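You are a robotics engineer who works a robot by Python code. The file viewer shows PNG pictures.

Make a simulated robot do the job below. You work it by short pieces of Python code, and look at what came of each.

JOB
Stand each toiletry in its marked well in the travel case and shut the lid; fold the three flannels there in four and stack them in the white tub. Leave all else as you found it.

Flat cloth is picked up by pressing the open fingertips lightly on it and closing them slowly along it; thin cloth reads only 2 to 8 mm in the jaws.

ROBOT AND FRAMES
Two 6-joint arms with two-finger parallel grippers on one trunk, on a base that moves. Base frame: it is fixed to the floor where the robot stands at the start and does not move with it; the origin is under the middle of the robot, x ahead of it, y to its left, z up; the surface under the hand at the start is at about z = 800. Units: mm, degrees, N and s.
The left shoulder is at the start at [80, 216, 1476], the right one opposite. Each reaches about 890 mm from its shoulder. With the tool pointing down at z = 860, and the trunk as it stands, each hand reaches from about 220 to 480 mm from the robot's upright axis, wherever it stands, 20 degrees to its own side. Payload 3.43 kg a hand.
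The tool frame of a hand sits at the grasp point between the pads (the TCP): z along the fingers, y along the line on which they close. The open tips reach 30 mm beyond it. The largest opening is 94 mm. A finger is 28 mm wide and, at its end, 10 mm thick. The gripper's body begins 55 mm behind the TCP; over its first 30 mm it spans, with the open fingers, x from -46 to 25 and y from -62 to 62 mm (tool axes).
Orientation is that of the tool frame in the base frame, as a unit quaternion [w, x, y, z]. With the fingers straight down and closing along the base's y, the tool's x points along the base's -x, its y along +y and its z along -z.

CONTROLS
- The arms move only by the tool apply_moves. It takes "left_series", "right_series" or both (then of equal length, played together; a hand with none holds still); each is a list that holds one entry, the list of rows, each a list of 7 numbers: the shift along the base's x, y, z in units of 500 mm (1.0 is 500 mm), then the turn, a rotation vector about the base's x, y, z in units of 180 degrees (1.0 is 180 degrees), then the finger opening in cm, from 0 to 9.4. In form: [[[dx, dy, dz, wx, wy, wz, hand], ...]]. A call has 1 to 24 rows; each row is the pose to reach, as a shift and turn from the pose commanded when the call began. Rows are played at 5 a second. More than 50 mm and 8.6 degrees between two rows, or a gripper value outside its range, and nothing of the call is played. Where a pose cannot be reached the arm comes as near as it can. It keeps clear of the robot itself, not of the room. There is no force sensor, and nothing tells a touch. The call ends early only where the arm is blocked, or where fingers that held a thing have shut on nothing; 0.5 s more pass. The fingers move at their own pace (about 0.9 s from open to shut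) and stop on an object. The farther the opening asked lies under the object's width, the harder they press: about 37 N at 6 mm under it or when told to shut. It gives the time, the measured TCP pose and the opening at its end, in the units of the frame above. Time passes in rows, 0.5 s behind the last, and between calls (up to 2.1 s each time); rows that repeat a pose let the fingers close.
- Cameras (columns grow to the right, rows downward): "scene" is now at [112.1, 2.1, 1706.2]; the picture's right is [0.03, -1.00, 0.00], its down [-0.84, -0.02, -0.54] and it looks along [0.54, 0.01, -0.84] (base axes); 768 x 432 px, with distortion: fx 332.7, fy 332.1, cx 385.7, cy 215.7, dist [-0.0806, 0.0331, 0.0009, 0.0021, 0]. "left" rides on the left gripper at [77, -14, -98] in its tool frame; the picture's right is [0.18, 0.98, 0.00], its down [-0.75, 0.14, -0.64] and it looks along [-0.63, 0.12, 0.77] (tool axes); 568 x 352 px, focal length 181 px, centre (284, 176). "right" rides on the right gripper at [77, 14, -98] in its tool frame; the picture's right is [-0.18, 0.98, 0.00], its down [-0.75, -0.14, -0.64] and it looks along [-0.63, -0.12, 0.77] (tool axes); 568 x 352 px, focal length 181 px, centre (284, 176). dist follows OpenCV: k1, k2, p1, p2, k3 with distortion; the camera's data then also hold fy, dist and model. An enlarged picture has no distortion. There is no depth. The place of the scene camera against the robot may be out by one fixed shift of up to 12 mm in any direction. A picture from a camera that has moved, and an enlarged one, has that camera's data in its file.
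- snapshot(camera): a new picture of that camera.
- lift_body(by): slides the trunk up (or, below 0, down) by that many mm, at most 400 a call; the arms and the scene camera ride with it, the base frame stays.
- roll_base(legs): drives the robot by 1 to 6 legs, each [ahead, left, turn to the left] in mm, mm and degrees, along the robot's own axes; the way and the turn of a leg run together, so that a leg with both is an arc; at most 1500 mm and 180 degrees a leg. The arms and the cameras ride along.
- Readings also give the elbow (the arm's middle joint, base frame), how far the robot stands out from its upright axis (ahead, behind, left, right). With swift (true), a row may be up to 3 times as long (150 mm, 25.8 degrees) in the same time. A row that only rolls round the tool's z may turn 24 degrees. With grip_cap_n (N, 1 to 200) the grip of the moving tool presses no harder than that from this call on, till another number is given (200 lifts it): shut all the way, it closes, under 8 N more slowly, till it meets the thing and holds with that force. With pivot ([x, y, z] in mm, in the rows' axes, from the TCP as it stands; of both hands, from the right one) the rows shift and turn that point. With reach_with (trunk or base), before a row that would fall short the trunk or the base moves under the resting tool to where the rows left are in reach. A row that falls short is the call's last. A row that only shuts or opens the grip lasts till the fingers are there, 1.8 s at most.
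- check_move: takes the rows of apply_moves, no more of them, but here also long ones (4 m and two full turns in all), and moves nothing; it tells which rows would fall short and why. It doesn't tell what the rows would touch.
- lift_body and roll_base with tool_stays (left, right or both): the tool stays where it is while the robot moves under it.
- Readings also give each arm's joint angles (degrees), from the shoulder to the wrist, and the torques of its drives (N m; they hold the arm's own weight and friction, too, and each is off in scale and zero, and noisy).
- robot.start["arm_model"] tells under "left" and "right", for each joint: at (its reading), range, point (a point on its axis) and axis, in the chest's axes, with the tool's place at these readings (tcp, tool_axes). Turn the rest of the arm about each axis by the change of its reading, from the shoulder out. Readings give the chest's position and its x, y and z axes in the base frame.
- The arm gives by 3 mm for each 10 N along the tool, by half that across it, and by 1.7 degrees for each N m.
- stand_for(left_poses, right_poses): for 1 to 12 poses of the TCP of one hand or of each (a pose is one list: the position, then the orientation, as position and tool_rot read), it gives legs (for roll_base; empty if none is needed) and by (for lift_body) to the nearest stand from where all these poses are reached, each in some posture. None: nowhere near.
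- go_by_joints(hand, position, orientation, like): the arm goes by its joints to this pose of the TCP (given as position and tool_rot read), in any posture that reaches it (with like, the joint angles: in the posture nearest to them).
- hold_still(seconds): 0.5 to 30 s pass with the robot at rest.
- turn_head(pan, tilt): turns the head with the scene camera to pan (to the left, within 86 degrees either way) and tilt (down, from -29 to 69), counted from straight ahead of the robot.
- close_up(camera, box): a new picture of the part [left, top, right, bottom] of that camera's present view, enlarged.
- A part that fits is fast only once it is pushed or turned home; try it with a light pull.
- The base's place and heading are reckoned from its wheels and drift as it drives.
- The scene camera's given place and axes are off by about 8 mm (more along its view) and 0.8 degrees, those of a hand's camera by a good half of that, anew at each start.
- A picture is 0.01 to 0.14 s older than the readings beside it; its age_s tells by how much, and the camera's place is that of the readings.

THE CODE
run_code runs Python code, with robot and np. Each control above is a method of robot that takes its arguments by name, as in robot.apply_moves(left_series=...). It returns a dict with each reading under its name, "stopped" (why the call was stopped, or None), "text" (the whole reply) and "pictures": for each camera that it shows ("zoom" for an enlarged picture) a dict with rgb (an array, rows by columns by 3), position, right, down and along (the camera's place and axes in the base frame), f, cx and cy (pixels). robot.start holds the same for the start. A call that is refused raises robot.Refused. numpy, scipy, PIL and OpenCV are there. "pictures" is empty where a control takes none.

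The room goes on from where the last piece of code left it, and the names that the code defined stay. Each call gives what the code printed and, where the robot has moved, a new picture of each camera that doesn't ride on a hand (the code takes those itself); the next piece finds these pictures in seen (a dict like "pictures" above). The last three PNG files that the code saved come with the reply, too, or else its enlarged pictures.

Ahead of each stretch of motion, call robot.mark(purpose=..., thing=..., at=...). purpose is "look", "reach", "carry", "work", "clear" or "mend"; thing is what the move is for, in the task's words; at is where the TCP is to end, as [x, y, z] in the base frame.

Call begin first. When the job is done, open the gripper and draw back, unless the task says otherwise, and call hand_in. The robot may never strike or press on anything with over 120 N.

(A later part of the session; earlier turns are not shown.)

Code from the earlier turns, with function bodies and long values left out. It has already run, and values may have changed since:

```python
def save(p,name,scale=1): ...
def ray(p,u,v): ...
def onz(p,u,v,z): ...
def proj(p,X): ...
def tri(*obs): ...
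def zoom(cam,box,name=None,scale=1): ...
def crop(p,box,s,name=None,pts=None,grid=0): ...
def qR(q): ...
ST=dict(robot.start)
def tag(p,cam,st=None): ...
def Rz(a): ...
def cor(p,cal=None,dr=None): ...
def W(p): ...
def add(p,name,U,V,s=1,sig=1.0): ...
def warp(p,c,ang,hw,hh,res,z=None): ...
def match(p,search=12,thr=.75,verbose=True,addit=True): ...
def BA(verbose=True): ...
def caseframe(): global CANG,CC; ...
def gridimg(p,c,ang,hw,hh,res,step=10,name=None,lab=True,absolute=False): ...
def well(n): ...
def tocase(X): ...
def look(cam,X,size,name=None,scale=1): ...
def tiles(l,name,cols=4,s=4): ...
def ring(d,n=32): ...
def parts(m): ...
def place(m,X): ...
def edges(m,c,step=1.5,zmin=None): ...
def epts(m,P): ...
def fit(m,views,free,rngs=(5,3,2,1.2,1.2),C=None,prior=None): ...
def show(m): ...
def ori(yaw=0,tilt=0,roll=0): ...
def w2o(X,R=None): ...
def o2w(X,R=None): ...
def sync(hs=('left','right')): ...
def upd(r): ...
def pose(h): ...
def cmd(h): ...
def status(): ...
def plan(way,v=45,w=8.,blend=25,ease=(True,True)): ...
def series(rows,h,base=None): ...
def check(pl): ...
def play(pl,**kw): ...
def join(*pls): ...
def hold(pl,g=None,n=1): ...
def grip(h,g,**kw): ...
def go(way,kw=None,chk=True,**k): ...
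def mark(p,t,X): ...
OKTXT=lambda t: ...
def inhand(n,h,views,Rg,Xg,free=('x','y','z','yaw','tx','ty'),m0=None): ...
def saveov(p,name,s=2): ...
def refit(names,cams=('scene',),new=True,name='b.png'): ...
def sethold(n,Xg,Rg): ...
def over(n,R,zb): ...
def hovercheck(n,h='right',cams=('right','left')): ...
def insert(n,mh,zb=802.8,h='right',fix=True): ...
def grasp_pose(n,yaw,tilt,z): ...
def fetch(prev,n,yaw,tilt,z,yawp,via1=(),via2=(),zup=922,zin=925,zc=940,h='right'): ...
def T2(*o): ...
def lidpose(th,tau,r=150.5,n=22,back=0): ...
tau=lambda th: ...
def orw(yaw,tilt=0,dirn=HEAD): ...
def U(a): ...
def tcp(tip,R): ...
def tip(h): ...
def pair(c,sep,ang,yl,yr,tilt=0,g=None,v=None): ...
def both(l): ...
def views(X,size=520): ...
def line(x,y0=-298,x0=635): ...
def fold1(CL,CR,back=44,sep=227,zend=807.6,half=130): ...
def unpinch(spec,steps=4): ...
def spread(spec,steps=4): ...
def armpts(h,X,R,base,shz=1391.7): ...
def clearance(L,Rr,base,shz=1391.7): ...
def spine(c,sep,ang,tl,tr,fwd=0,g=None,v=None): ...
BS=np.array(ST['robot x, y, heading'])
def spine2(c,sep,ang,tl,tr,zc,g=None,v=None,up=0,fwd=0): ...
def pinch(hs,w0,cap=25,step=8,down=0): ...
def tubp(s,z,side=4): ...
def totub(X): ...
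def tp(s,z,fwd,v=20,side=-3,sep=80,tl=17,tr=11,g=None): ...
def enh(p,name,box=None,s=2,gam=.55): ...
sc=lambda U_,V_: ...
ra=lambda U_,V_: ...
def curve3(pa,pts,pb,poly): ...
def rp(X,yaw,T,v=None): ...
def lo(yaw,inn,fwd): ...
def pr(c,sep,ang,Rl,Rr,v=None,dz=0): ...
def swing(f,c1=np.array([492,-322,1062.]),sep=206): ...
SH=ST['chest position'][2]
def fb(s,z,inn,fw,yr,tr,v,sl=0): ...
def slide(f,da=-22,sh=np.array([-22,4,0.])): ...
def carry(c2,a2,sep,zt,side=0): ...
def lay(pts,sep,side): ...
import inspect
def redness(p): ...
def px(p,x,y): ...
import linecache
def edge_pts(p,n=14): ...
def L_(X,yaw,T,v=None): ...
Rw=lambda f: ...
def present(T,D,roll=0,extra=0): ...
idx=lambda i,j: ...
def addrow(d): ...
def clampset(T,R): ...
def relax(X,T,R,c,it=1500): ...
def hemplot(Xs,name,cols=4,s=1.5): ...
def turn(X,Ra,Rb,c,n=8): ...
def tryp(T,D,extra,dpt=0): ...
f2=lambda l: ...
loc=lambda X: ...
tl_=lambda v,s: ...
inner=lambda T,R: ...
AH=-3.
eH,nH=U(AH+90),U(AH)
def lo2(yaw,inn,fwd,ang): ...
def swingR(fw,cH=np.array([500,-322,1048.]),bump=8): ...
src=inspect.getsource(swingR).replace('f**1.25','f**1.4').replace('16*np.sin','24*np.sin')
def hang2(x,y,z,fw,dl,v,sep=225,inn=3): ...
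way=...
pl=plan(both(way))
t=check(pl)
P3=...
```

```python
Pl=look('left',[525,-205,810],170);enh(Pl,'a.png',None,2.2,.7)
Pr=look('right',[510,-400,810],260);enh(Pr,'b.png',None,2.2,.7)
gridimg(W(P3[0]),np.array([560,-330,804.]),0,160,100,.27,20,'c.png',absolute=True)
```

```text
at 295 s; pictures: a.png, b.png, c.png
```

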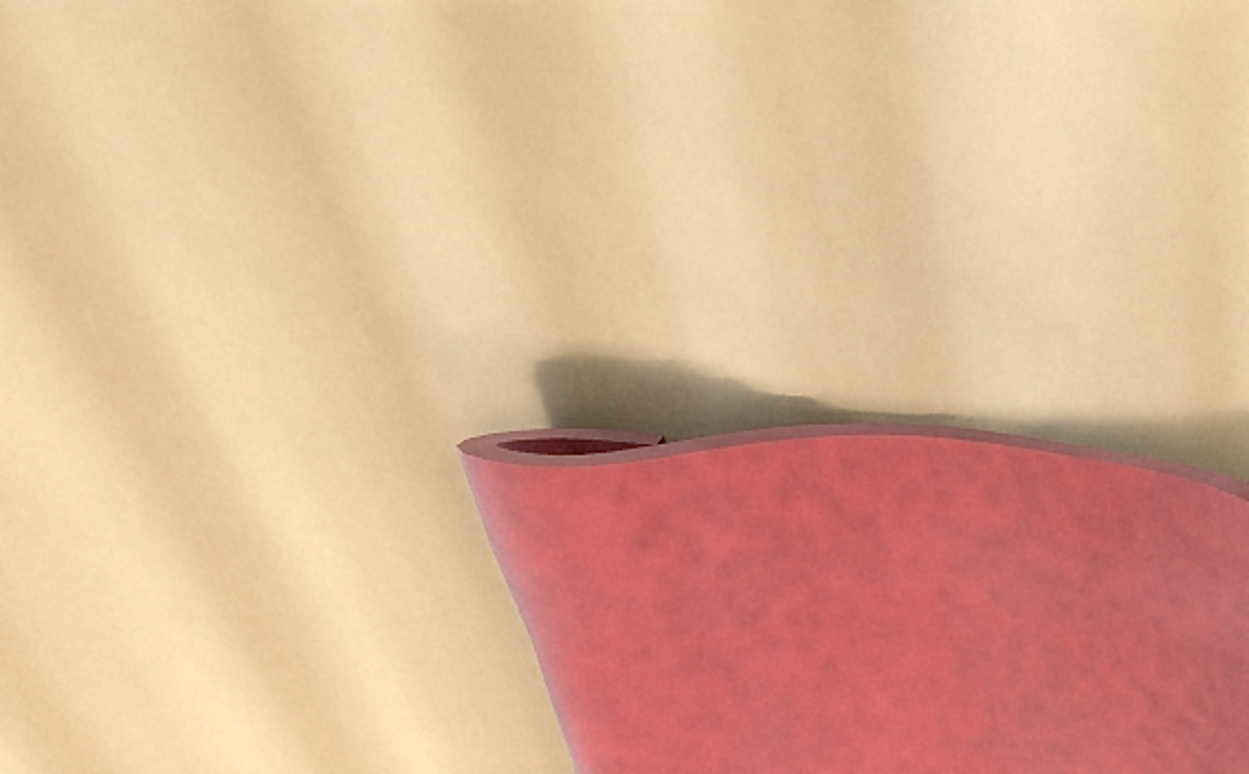

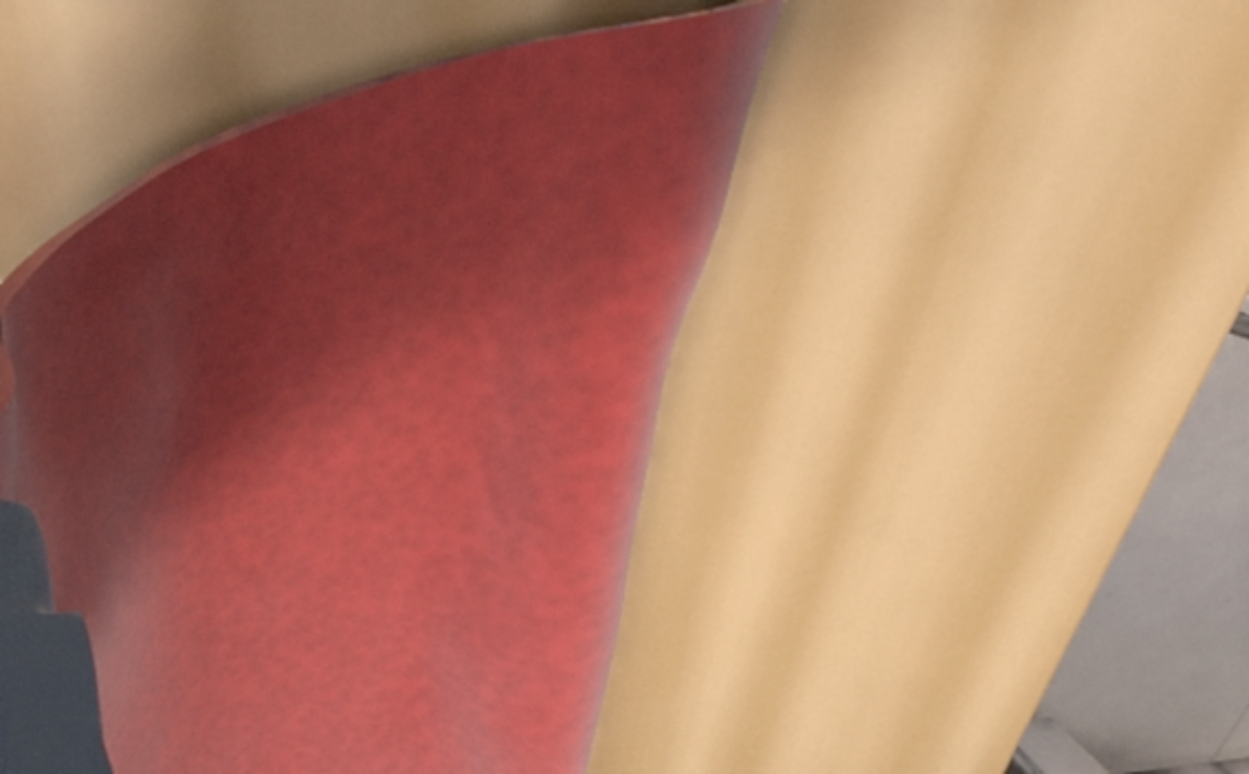

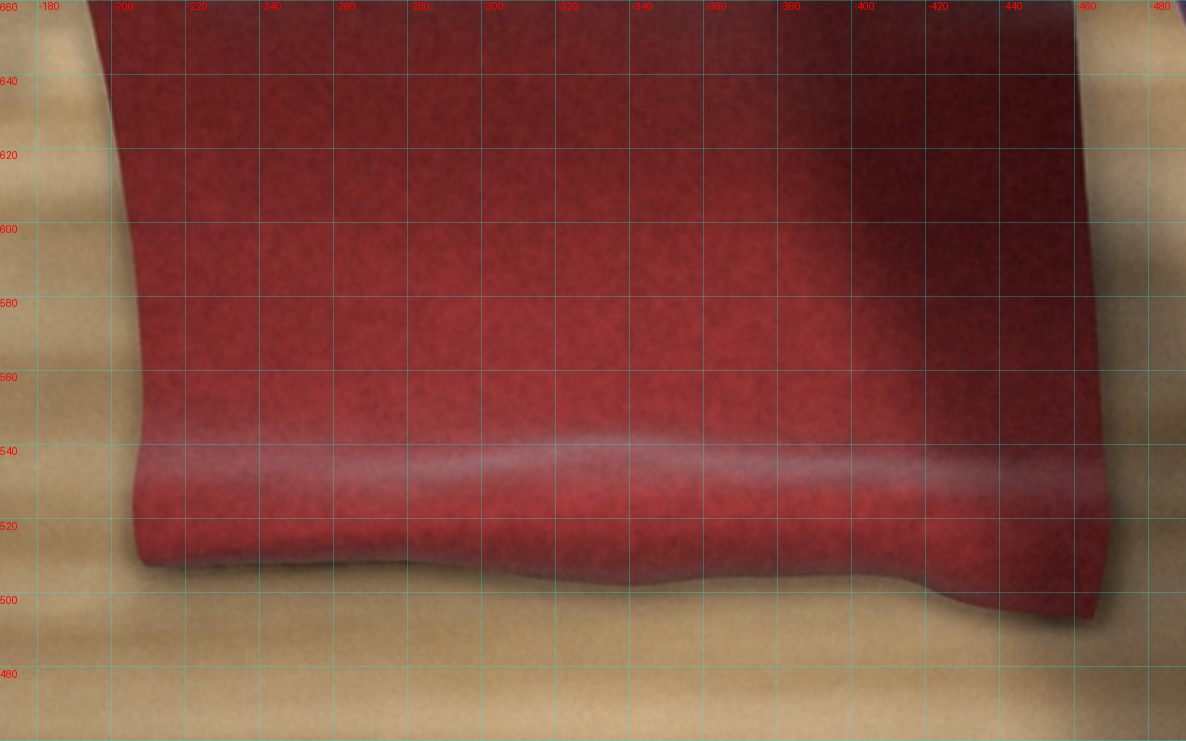

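```python
AH=-8.5;eH,nH=U(AH+90),U(AH);hm=np.array([514,-336,0.])
def hang3(s,z,fw,dl,v): c=hm+s*nH;return hang2(c[0],c[1],z,fw,dl,v)
way=[hang3(146,950,8,(-8,-25),14)]
pl=plan(both(way));t=check(pl);print(len(pl['left']),t,[clearance(*w_,BS,SH) for w_ in way])
if OKTXT(t):
    mark('mend','red flannel',way[-1][1][0]);play(pl);status();P3=views([575,-340,830],480)
    Pl=look('left',[545,-208,810],200);enh(Pl,'b.png',None,1.6,.7)
```

```text
6 every row is in reach [{'gap': 133, 'D': (525, 496), 'j5': (98, 103)}]
left [ 663.6 -243.6  955.1] err [ 0.3 -0.7  0.4] [0.1 0.2 0.1] w 4.2 j [-5.8, 14.1, 0.0, 92.3, 3.6, -98.9, -94.7]
right [ 637.2 -469.1  979.9] err [-0.2  0.7  0.2] [ 0.1  0.3 -0.1] w 6.6 j [-19.7, 12.0, 0.0, 99.7, -1.4, -103.5, -59.7]
t 296.9 chest [128.9, -422.7, 1446.4]
at 297 s; pictures: scene, a.png, c.png, b.png
```

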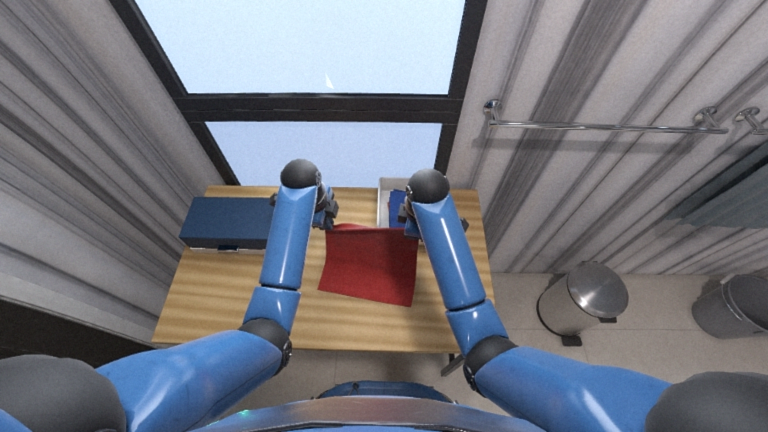

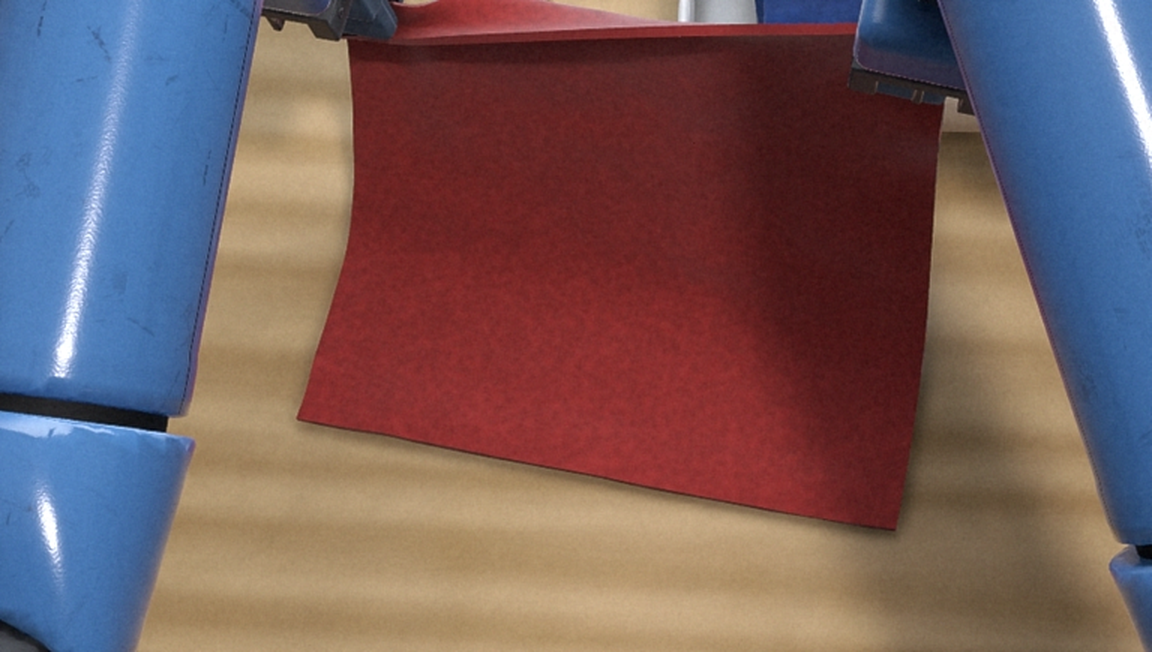

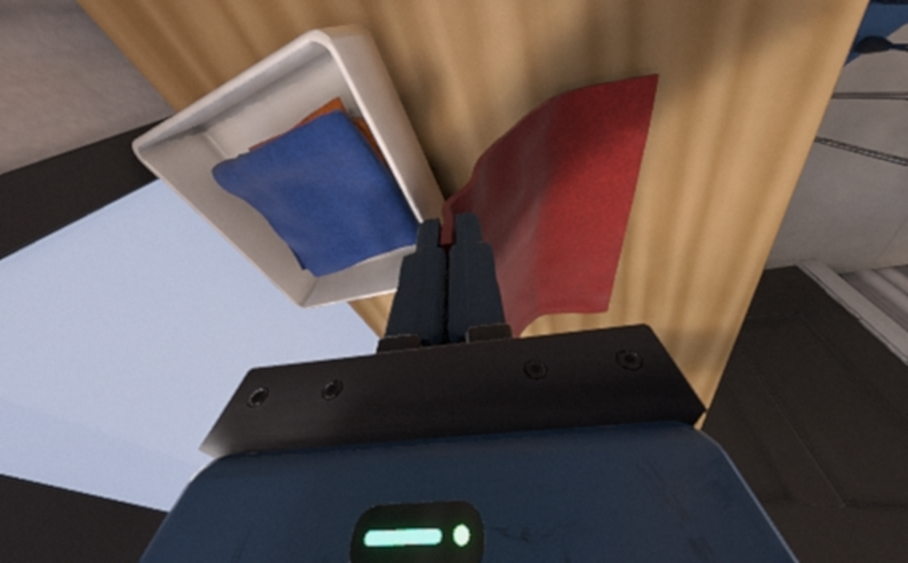

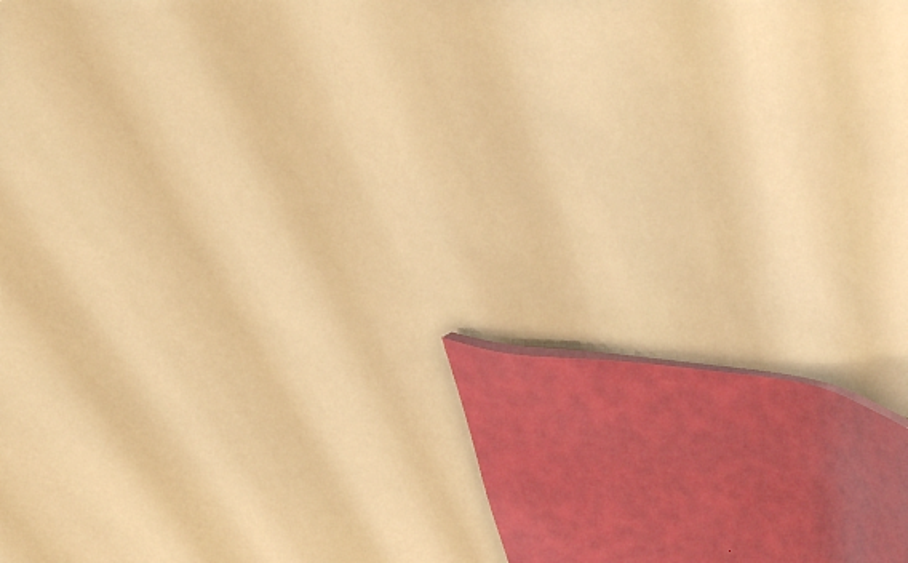

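```python
ZC=803.6
NLs=[onz(W(P3[0]),297/1.5,419/1.5,ZC),onz(W(Pl),443/1.6,338/1.6,ZC),onz(W(P3[2]),607/1.6,311/1.6,ZC)]
NRs=[onz(W(P3[0]),895/1.5,528/1.5,ZC),onz(W(P3[2]),657/1.6,74/1.6,ZC)]
print(np.round(NLs,1),np.round(NRs,1))
NL=(NLs[0]+NLs[1])/2;NR=(NRs[0]+NRs[1])/2
d=NL-NR;ang=np.degrees(np.arctan2(d[1],d[0]))-90;nb=-U(ang);eb=U(ang+90);print(ang,np.linalg.norm(d[:2]))
mid=(NL+NR)/2;f0=mid-129*nb
def fb2(sl_,zl,sr,zr,fl,fr,v,sep=227):
    Rl=lo2(ang-90,0,fl,ang);Rr=lo2(ang+90,0,fr,ang)
    a=np.r_[(f0+sl_*nb+(sep/2+.5)*eb)[:2],zl];b=np.r_[(f0+sr*nb-(sep/2-.5)*eb)[:2],zr]
    return (tcp(a,Rl),Rl,None,v),(tcp(b,Rr),Rr,None,v)
way=[fb2(-10,888,-12,912,3,5,22),fb2(10,878,12,900,0,7,22),fb2(46,862,55,882,0,12,24),fb2(76,834,91,851,0,17,22),fb2(85,815,107,819,0,20,14),fb2(85,807.4,108,809.8,0,20,7)]
pl=plan(both(way),blend=10);t=check(pl);print(len(pl['left']),t,[clearance(*w_,BS,SH) for w_ in way])
print([((tip(h)-f0)@nb,(tip(h)-f0)@eb) for h in('left','right')])
```

```text
[[ 534.7 -219.4  803.6]
 [ 534.6 -220.3  803.6]
 [ 536.8 -221.8  803.6]] [[ 505.1 -474.3  803.6]
 [ 507.1 -475.1  803.6]]
-6.387837543067249 256.39438165496205
13 every row is in reach [{'gap': 112, 'D': (565, 532), 'j5': (96, 100)}, {'gap': 114, 'D': (564, 517), 'j5': (97, 97)}, {'gap': 117, 'D': (546, 490), 'j5': (97, 92)}, {'gap': 116, 'D': (542, 486), 'j5': (93, 82)}, {'gap': 116, 'D': (549, 502), 'j5': (90, 75)}, {'gap': 116, 'D': (555, 509), 'j5': (88, 73)}]
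[(np.float64(-5.767835225383784), np.float64(117.25948816847524)), (np.float64(-4.705004772949609), np.float64(-106.65718570585867))]
at 297 s; pictures: scene
```

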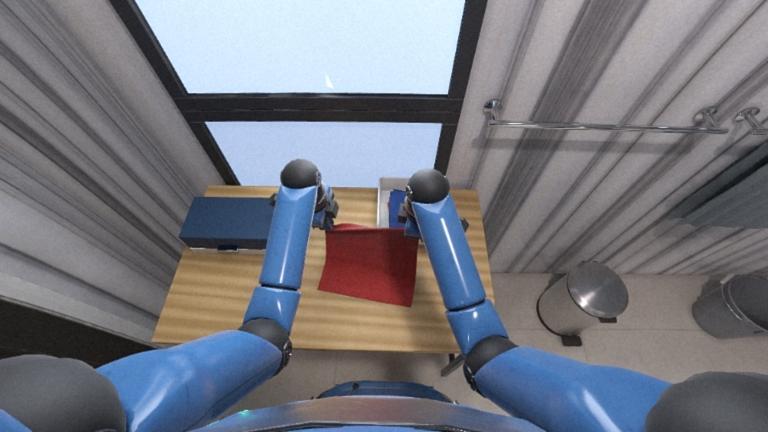

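```python
p_=look('left',tip('left'),90);enh(p_,'a.png',None,1.8,.6)
p2_=look('right',tip('left'),120);enh(p2_,'b.png',None,1.8,.6)
p3_=look('right',tip('right'),90);enh(p3_,'c.png',None,1.8,.6)
```

```text
at 297 s; pictures: a.png, b.png, c.png
```

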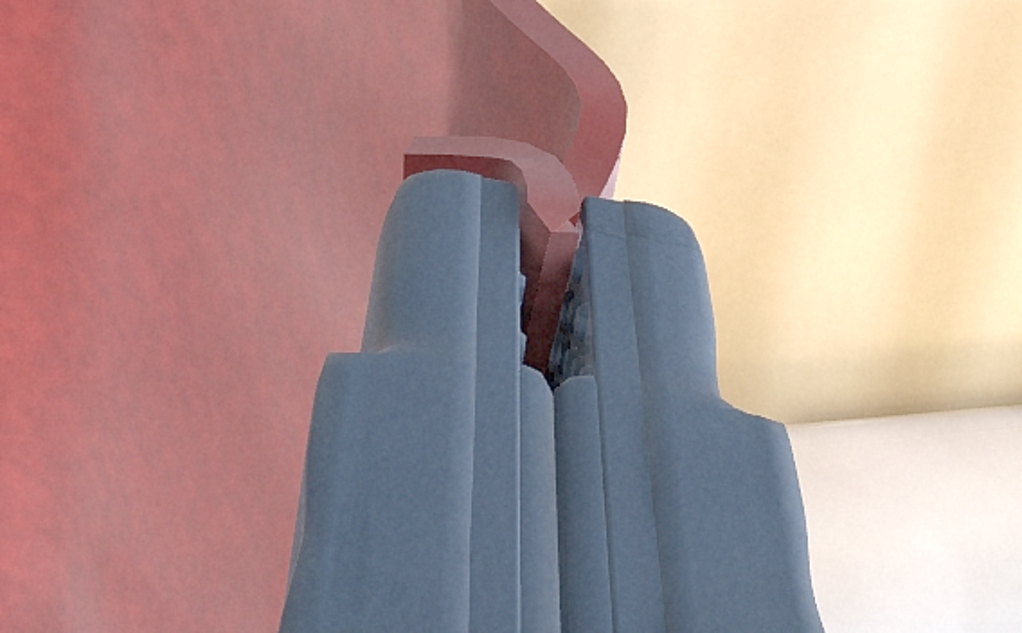

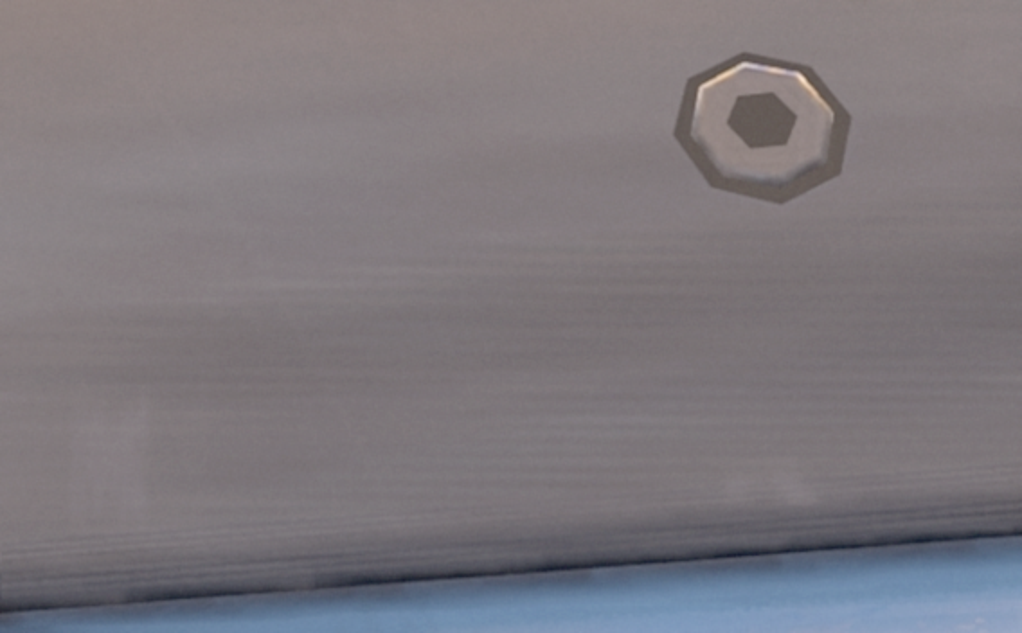

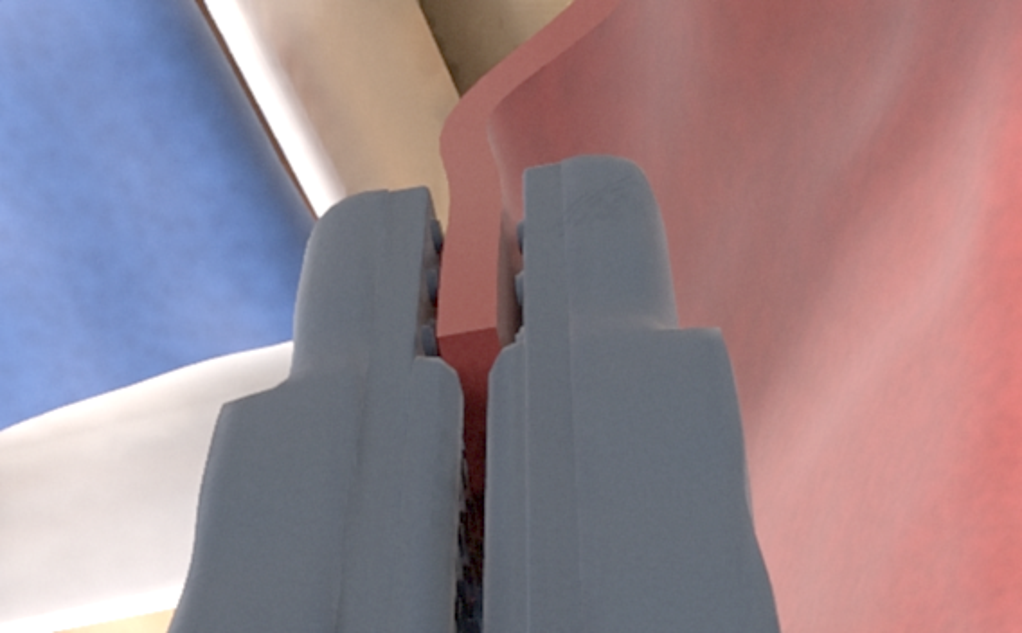

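```python
way=[fb2(-8,888,-10,912,3,5,22,226),fb2(11,878,13,900,0,7,22,226),fb2(46,862,55,882,0,12,24,226),fb2(76,834,91,851,0,17,22,226),fb2(86,815,107,819,0,20,14,226),fb2(85,807.4,107.5,809.8,0,20,7,226)]
pl=plan(both(way),blend=10);t=check(pl);print(len(pl['left']),t)
if OKTXT(t):
    mark('work','red flannel',way[-1][1][0]);play(pl);status()
    P=look('scene',[580,-350,810],400,'a.png',1.7);Pl=look('left',tip('left'),200);enh(Pl,'b.png',None,1.6,.7);Pr=look('right',tip('right'),200);enh(Pr,'c.png',None,1.6,.7)
```

```text
13 every row is in reach
left [ 576.4 -239.9  838.5] err [-0.4 -0.5  1.1] [ 0.5 -0.   0.1] w 4.2 j [-8.2, 4.1, 0.0, 84.6, -0.5, -88.7, -90.9]
right [ 518.6 -460.1  839.3] err [-0.4  0.2  1.3] [ 0.3  0.2 -0.1] w 6.6 j [-35.8, -9.2, 0.0, 96.7, -14.3, -73.6, -42.6]
t 299.9 chest [128.3, -422.9, 1446.5]
at 300 s; pictures: scene, a.png, b.png, c.png
```

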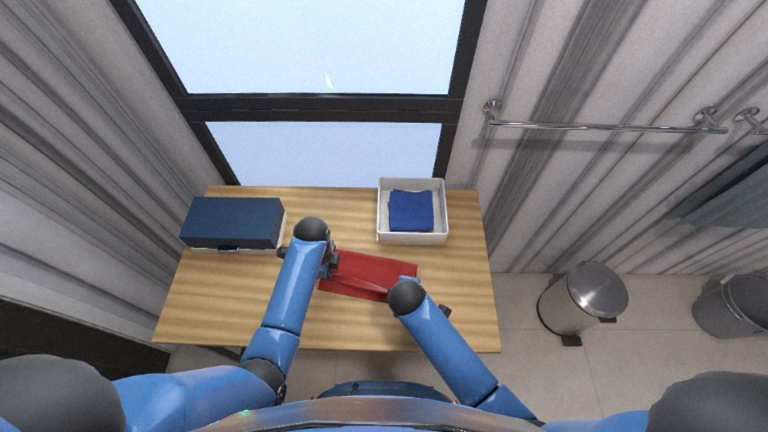

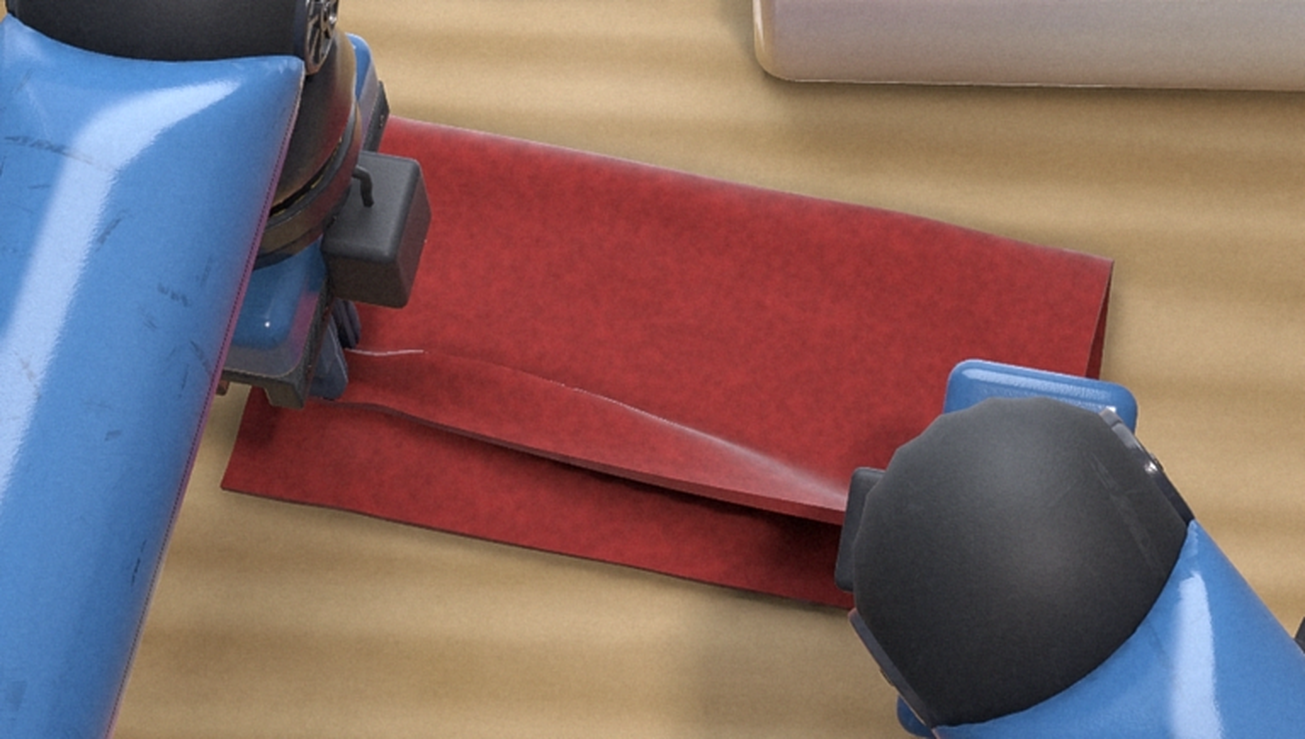

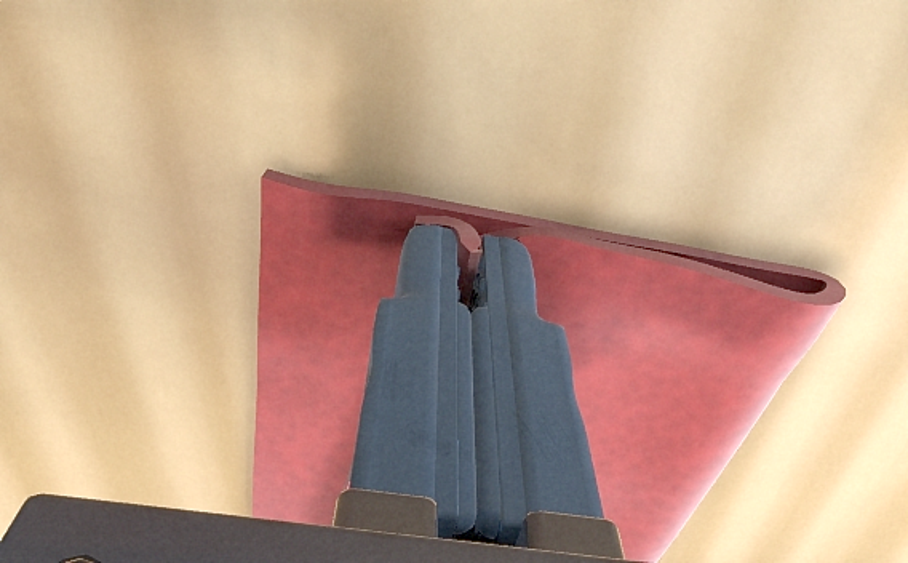

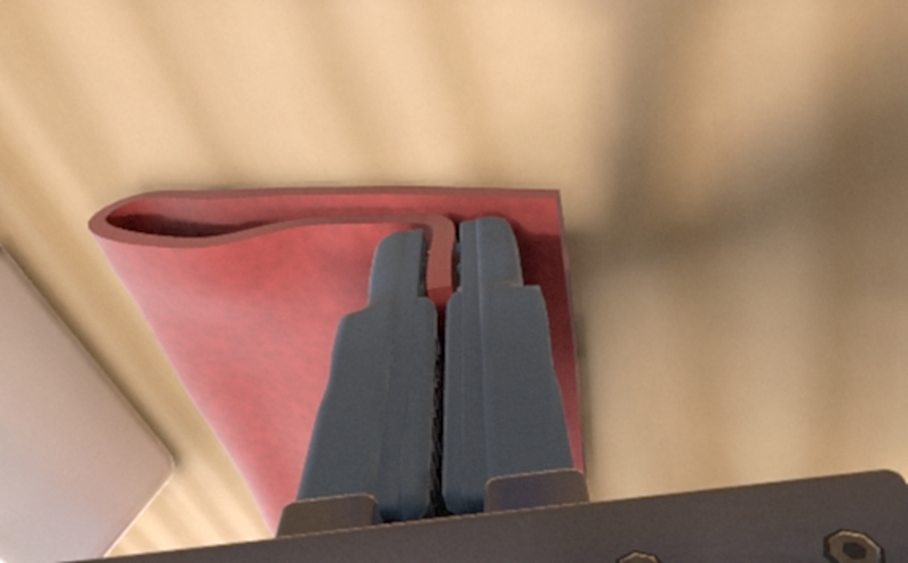

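```python
XL,RL=cmd('left');XR,RR=cmd('right');dS=35
pl={'left':[(XL+[0,0,-1.6],RL,0)]+[(XL+nb*dS/2*k/5+eb*1.0*k/5+[0,0,-1.7],RL,4.5+dS*k/5) for k in range(1,6)],
    'right':[(XR+[0,0,1],RR,0),(XR+5*nb+[0,0,2.2],RR,17),(XR+10*nb+[0,0,3.2],RR,26),(XR+20*nb+[0,0,7],RR,26),(XR+32*nb+[0,0,17],RR,26),(XR+38*nb+[0,0,32],RR,26)]}
mark('work','red flannel',pl['left'][-1][0]);play(pl);status()
P=look('scene',[580,-350,810],400,'a.png',1.7);Pl=look('left',tip('left'),200);enh(Pl,'b.png',None,1.6,.7);Pr=look('right',NR+[30,10,0],200);enh(Pr,'c.png',None,1.6,.7)
```

```text
left [ 560.4 -236.7  837. ] err [ 1.  -0.3  1.3] [ 0.3 -0.2  0.1] w 39.8 j [-7.8, 1.4, 0.0, 87.5, -0.3, -88.8, -91.2]
right [ 480.4 -456.1  870.3] err [-0.8  0.   0.3] [-0.1  0.1 -0.1] w 25.6 j [-41.8, -13.7, 0.0, 106.3, -15.6, -80.3, -38.1]
t 301.6 chest [128.6, -423.0, 1446.4]
at 302 s; pictures: scene, a.png, b.png, c.png
```

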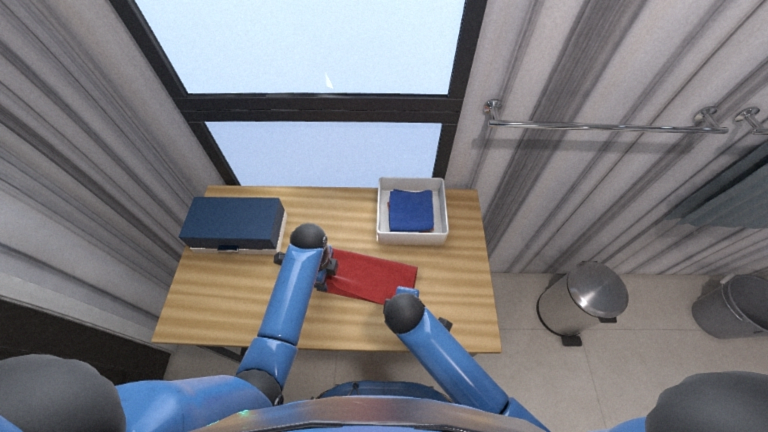

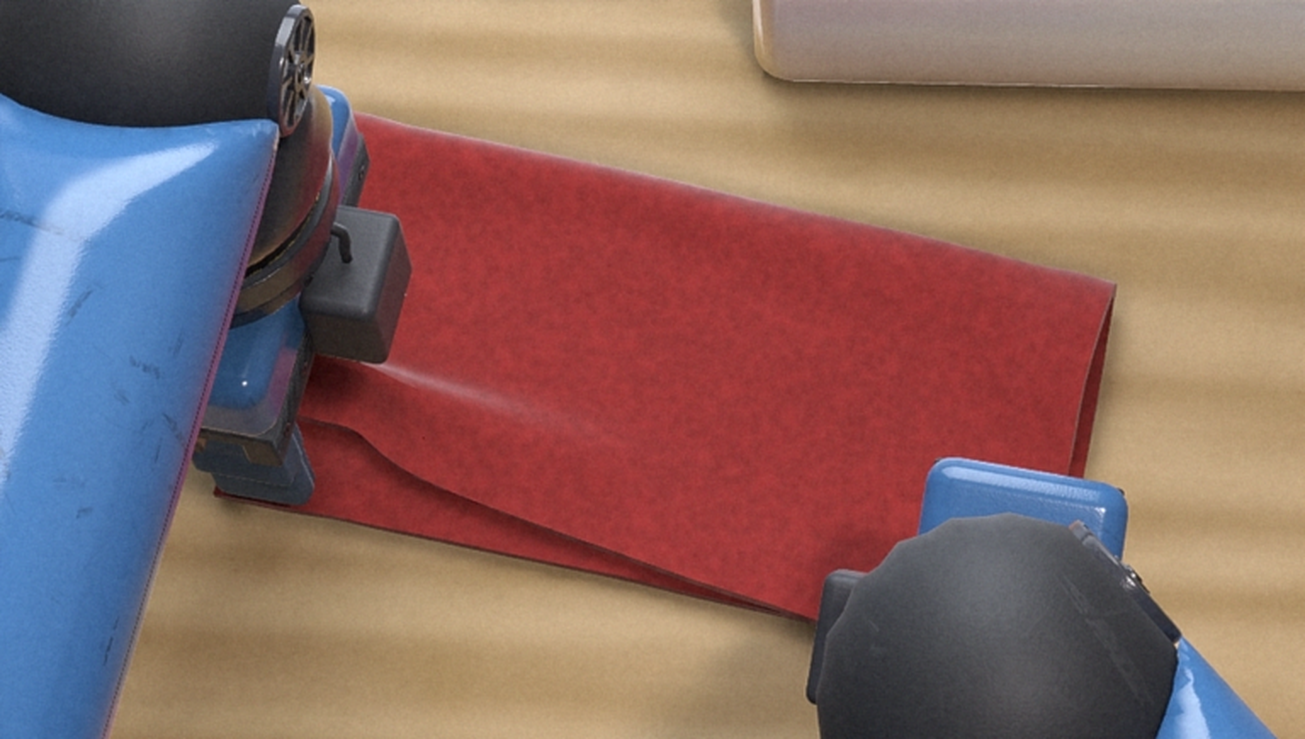

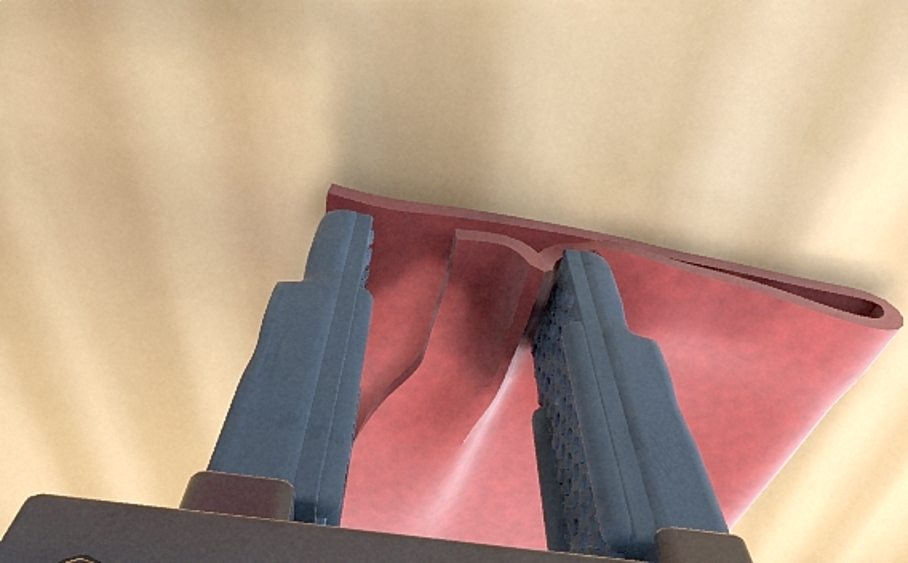

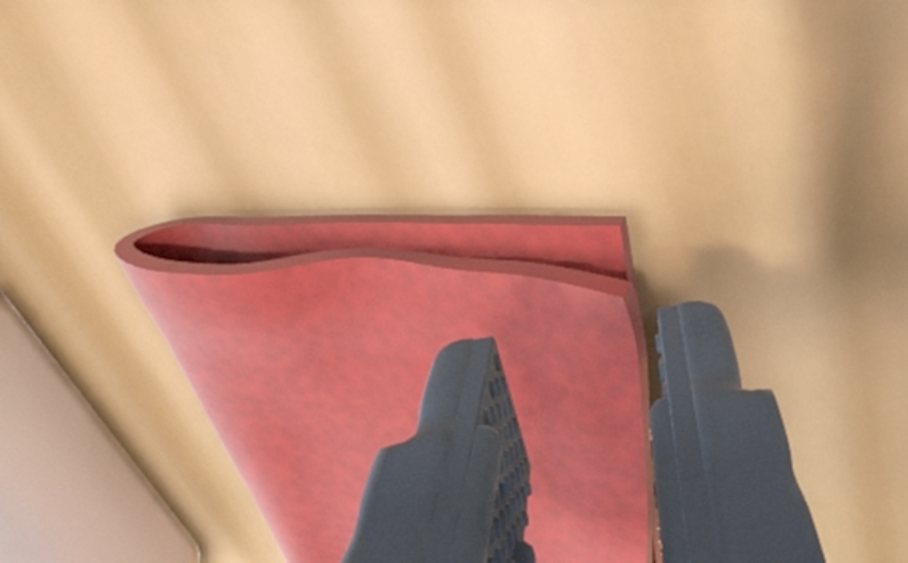

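```python
se=lambda X:(round(float((X-f0)@nb),1),round(float((X-f0)@eb),1),round(float(X[2]),1))
Wl=W(Pl)
for n_,(u,v,z) in dict(lowcorner=(327,192,803.6),topcorner=(455,238,808),edge2=(422,362,808),edge3=(360,432,808),crest0=(545,268,816),crest1=(520,345,818),crest2=(465,440,816),fold=(902,320,808)).items(): print(n_,se(onz(Wl,u/1.6,v/1.6,z)))
print('tip',se(tip('left')),ST['left_width'])
Ws=W(P)
for n_,(u,v,z) in dict(lowL=(214,495,803.6),e1=(300,418,808),e2=(355,430,808),e3=(420,478,808),e4=(520,520,808),e5=(620,560,808),e6=(720,595,808),c1=(385,365,816),c2=(500,405,813),foldR=(1116,285,808)).items(): print(n_,se(onz(Ws,u/1.7,v/1.7,z)))
Wr=W(Pr)
for n_,(u,v,z) in dict(lowR=(627,224,803.6),topR=(625,293,808),topR2=(625,293,815),fold=(115,248,808)).items(): print(n_,se(onz(Wr,u/1.6,v/1.6,z)))
p_=look('left',tip('left')+[8,0,0],80);enh(p_,'a.png',None,2,.6)
```

```text
lowcorner (131.5, 129.3, 803.6)
topcorner (104.1, 126.1, 808.0)
edge2 (105.7, 91.9, 808.0)
edge3 (117.9, 65.5, 808.0)
crest0 (85.9, 127.2, 816.0)
crest1 (86.5, 108.7, 818.0)
crest2 (92.0, 75.7, 816.0)
fold (-0.1, 124.6, 808.0)
tip (101.4, 114.5, 807.0) 39.8
lowL (131.3, 130.1, 803.6)
e1 (104.4, 109.9, 808.0)
e2 (105.1, 92.3, 808.0)
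e3 (116.4, 68.9, 808.0)
e4 (123.8, 36.0, 808.0)
e5 (130.5, 3.7, 808.0)
e6 (135.6, -27.9, 808.0)
c1 (85.9, 86.9, 816.0)
c2 (91.2, 49.6, 813.0)
foldR (15.8, -131.6, 808.0)
lowR (141.8, -126.8, 803.6)
topR (140.8, -114.6, 808.0)
topR2 (143.7, -118.1, 815.0)
fold (8.6, -127.8, 808.0)
at 302 s; pictures: a.png
```

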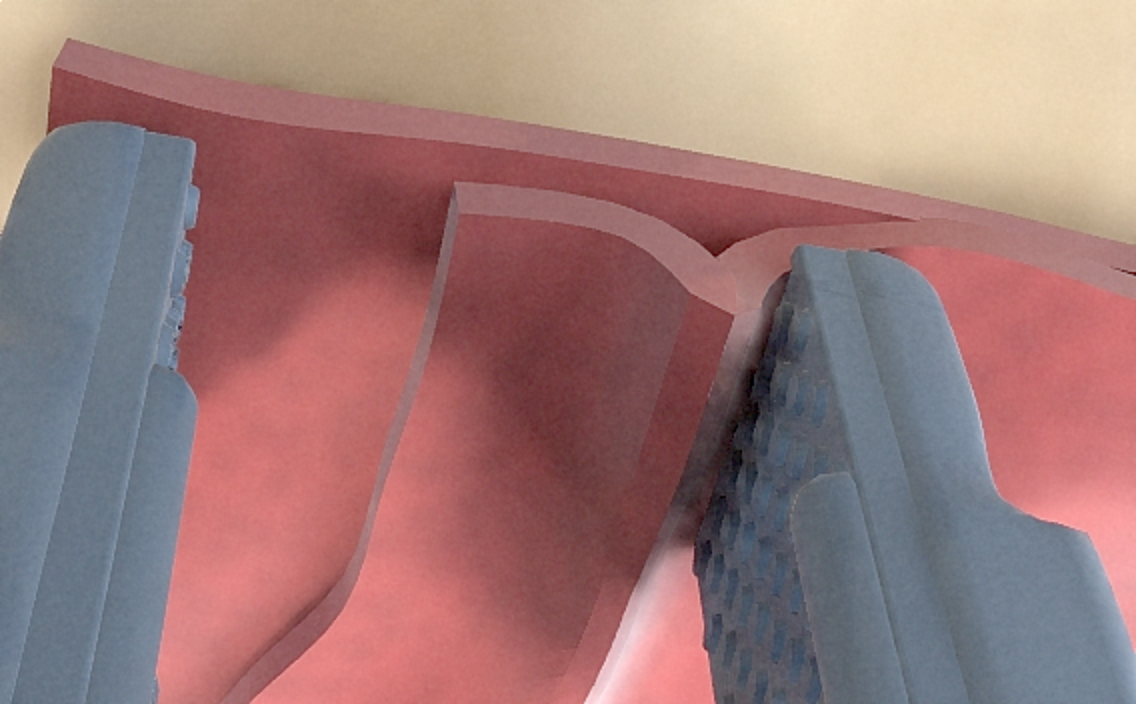

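```python
SE=lambda s,e,z:np.r_[(f0+s*nb+e*eb)[:2],z]
RL=cmd('left')[1];q_=lambda s,e,z,w,v:(tcp(SE(s,e,z),RL),RL,w,v)
mark('mend','red flannel',tcp(SE(96,113,805.2),RL))
go({'left':[q_(101,114,817,39,14),q_(82,110,817,23,10),q_(82,110,809,None,9),q_(82,110,805.2,None,5)]},blend=3);status()
spread({'left':(nb,28,3*eb)},5);status()
P=look('scene',[580,-350,810],400,'a.png',1.7);Pl=look('left',tip('left'),200);enh(Pl,'b.png',None,1.6,.7)
```

```text
left [ 579.6 -243.1  837.1] err [0.2 0.1 1.9] [ 0.4 -0.1  0.1] w 23.5 j [-8.5, 4.7, 0.0, 83.6, -0.4, -88.2, -90.5]
right [ 480.2 -456.   870.4] err [-1.   0.1  0.4] [-0.1  0.1 -0.1] w 25.6 j [-41.7, -13.6, 0.0, 106.3, -15.6, -80.3, -38.1]
t 303.1 chest [127.9, -423.0, 1446.5]
left [ 567.  -239.   837.1] err [ 1.2 -0.4  1.9] [ 0.2 -0.4  0.1] w 51.0 j [-8.0, 2.3, 0.0, 86.5, -0.2, -88.4, -91.1]
right [ 480.5 -456.1  870.3] err [-0.7  0.   0.3] [-0.1  0.1 -0.1] w 25.6 j [-41.7, -13.6, 0.0, 106.3, -15.6, -80.3, -38.1]
t 304.5 chest [128.5, -423.1, 1446.4]
at 304 s; pictures: scene, a.png, b.png
```

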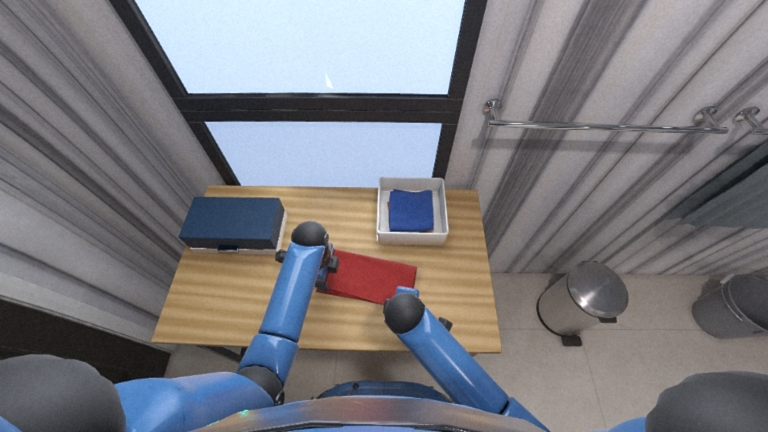

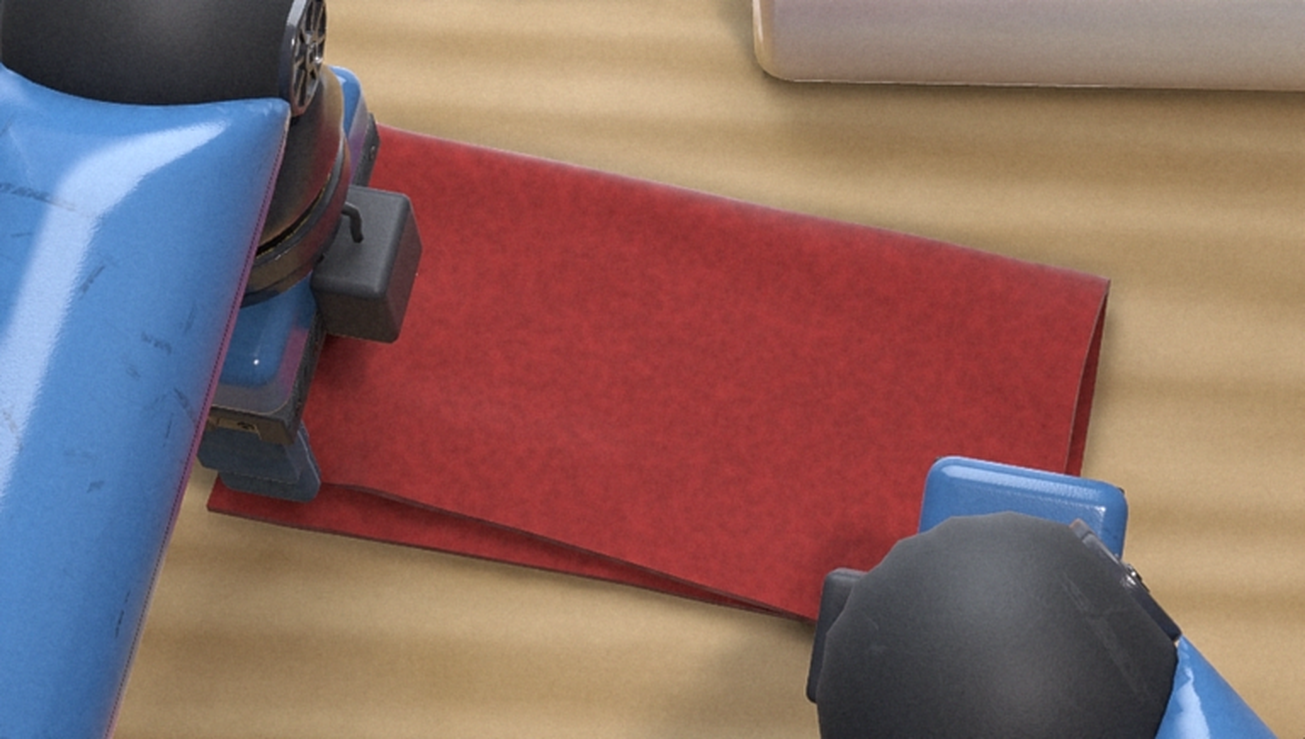

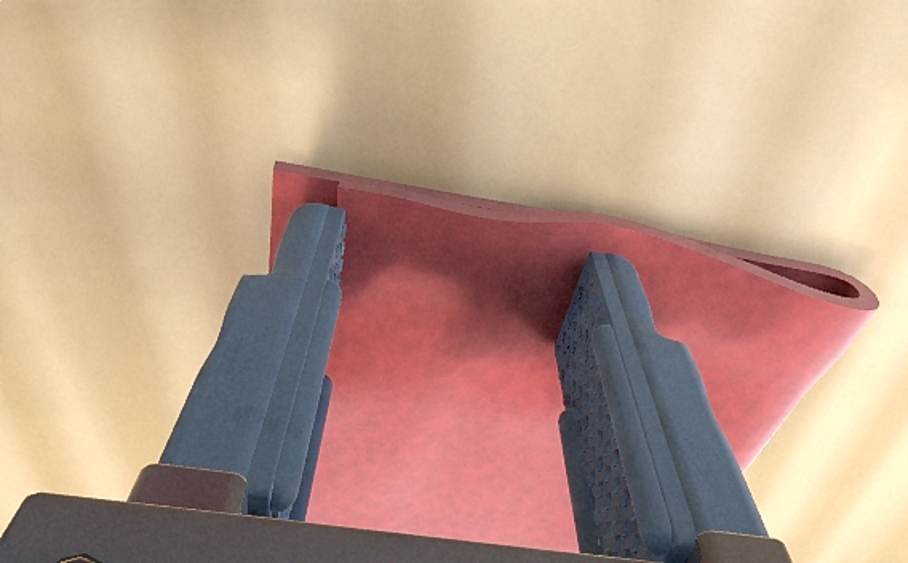

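```python
Ws,Wl=W(P),W(Pl);Pr=look('right',NR+[30,10,0],200);enh(Pr,'c.png',None,1.6,.7);Wr=W(Pr)
Q=dict(nearL=onz(Ws,207/1.7,510/1.7,803.6),nearL2=onz(Wl,274/1.6,166/1.6,803.6),topL=onz(Wl,338/1.6,187/1.6,808),farL=onz(Wl,878/1.6,303/1.6,808),farR=onz(Ws,1110/1.7,282/1.7,812),farM=onz(Ws,745/1.7,196/1.7,812),nearM=onz(Ws,640/1.7,584/1.7,803.6),topM=onz(Ws,640/1.7,568/1.7,808))
for k in Q: print(k,Q[k].round(1),se(Q[k]))
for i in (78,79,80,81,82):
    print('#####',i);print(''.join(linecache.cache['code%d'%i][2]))
Pt=look('scene',[786,-464,850],300,'a.png',1.6)
```

```text
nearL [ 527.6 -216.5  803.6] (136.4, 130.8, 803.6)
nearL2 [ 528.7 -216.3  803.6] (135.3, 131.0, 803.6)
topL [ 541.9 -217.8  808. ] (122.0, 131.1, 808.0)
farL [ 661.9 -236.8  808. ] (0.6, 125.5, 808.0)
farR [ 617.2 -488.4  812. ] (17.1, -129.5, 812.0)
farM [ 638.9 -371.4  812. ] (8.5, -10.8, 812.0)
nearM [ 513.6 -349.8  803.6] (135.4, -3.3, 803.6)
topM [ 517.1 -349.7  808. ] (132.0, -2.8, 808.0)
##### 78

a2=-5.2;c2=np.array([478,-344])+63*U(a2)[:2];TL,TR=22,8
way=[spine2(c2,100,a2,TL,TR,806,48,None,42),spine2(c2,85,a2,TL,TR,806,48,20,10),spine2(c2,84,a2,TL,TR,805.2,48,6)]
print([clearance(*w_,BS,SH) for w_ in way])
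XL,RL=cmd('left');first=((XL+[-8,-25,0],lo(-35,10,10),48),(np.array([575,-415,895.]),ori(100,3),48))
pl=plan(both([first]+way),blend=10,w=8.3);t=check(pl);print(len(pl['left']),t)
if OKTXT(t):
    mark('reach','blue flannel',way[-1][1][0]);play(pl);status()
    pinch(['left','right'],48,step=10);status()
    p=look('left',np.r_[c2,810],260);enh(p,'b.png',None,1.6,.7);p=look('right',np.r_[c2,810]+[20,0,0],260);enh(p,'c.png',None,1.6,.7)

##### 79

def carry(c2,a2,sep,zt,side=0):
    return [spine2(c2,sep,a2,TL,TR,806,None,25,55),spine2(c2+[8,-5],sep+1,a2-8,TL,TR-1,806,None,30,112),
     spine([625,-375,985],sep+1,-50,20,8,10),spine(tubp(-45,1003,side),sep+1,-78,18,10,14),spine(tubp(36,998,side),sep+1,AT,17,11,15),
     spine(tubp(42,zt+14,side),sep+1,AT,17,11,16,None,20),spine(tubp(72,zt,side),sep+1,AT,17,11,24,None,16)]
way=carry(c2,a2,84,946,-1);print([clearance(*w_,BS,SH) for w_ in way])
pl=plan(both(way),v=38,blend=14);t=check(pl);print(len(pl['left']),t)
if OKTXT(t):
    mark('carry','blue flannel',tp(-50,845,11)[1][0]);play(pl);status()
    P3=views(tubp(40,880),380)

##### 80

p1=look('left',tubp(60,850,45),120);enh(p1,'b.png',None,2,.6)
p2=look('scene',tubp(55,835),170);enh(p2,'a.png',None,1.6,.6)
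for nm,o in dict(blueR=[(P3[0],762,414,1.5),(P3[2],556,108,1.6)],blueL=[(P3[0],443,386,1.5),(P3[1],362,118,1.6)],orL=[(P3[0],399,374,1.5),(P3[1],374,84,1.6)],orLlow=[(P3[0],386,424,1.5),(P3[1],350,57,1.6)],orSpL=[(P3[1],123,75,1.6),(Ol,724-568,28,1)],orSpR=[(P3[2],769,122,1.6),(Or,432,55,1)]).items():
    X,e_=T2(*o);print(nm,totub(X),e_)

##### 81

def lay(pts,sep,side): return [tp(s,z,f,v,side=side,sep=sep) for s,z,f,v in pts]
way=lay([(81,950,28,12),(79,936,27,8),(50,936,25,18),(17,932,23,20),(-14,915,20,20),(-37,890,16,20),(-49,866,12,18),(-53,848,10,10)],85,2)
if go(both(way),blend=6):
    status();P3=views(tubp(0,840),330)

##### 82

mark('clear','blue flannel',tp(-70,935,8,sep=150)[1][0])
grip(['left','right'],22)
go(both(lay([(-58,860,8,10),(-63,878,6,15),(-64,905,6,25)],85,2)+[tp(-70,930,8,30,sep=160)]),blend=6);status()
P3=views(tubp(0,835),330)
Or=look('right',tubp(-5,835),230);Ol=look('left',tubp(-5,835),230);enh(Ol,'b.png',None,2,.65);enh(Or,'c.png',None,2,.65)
at 304 s; pictures: c.png, a.png
```

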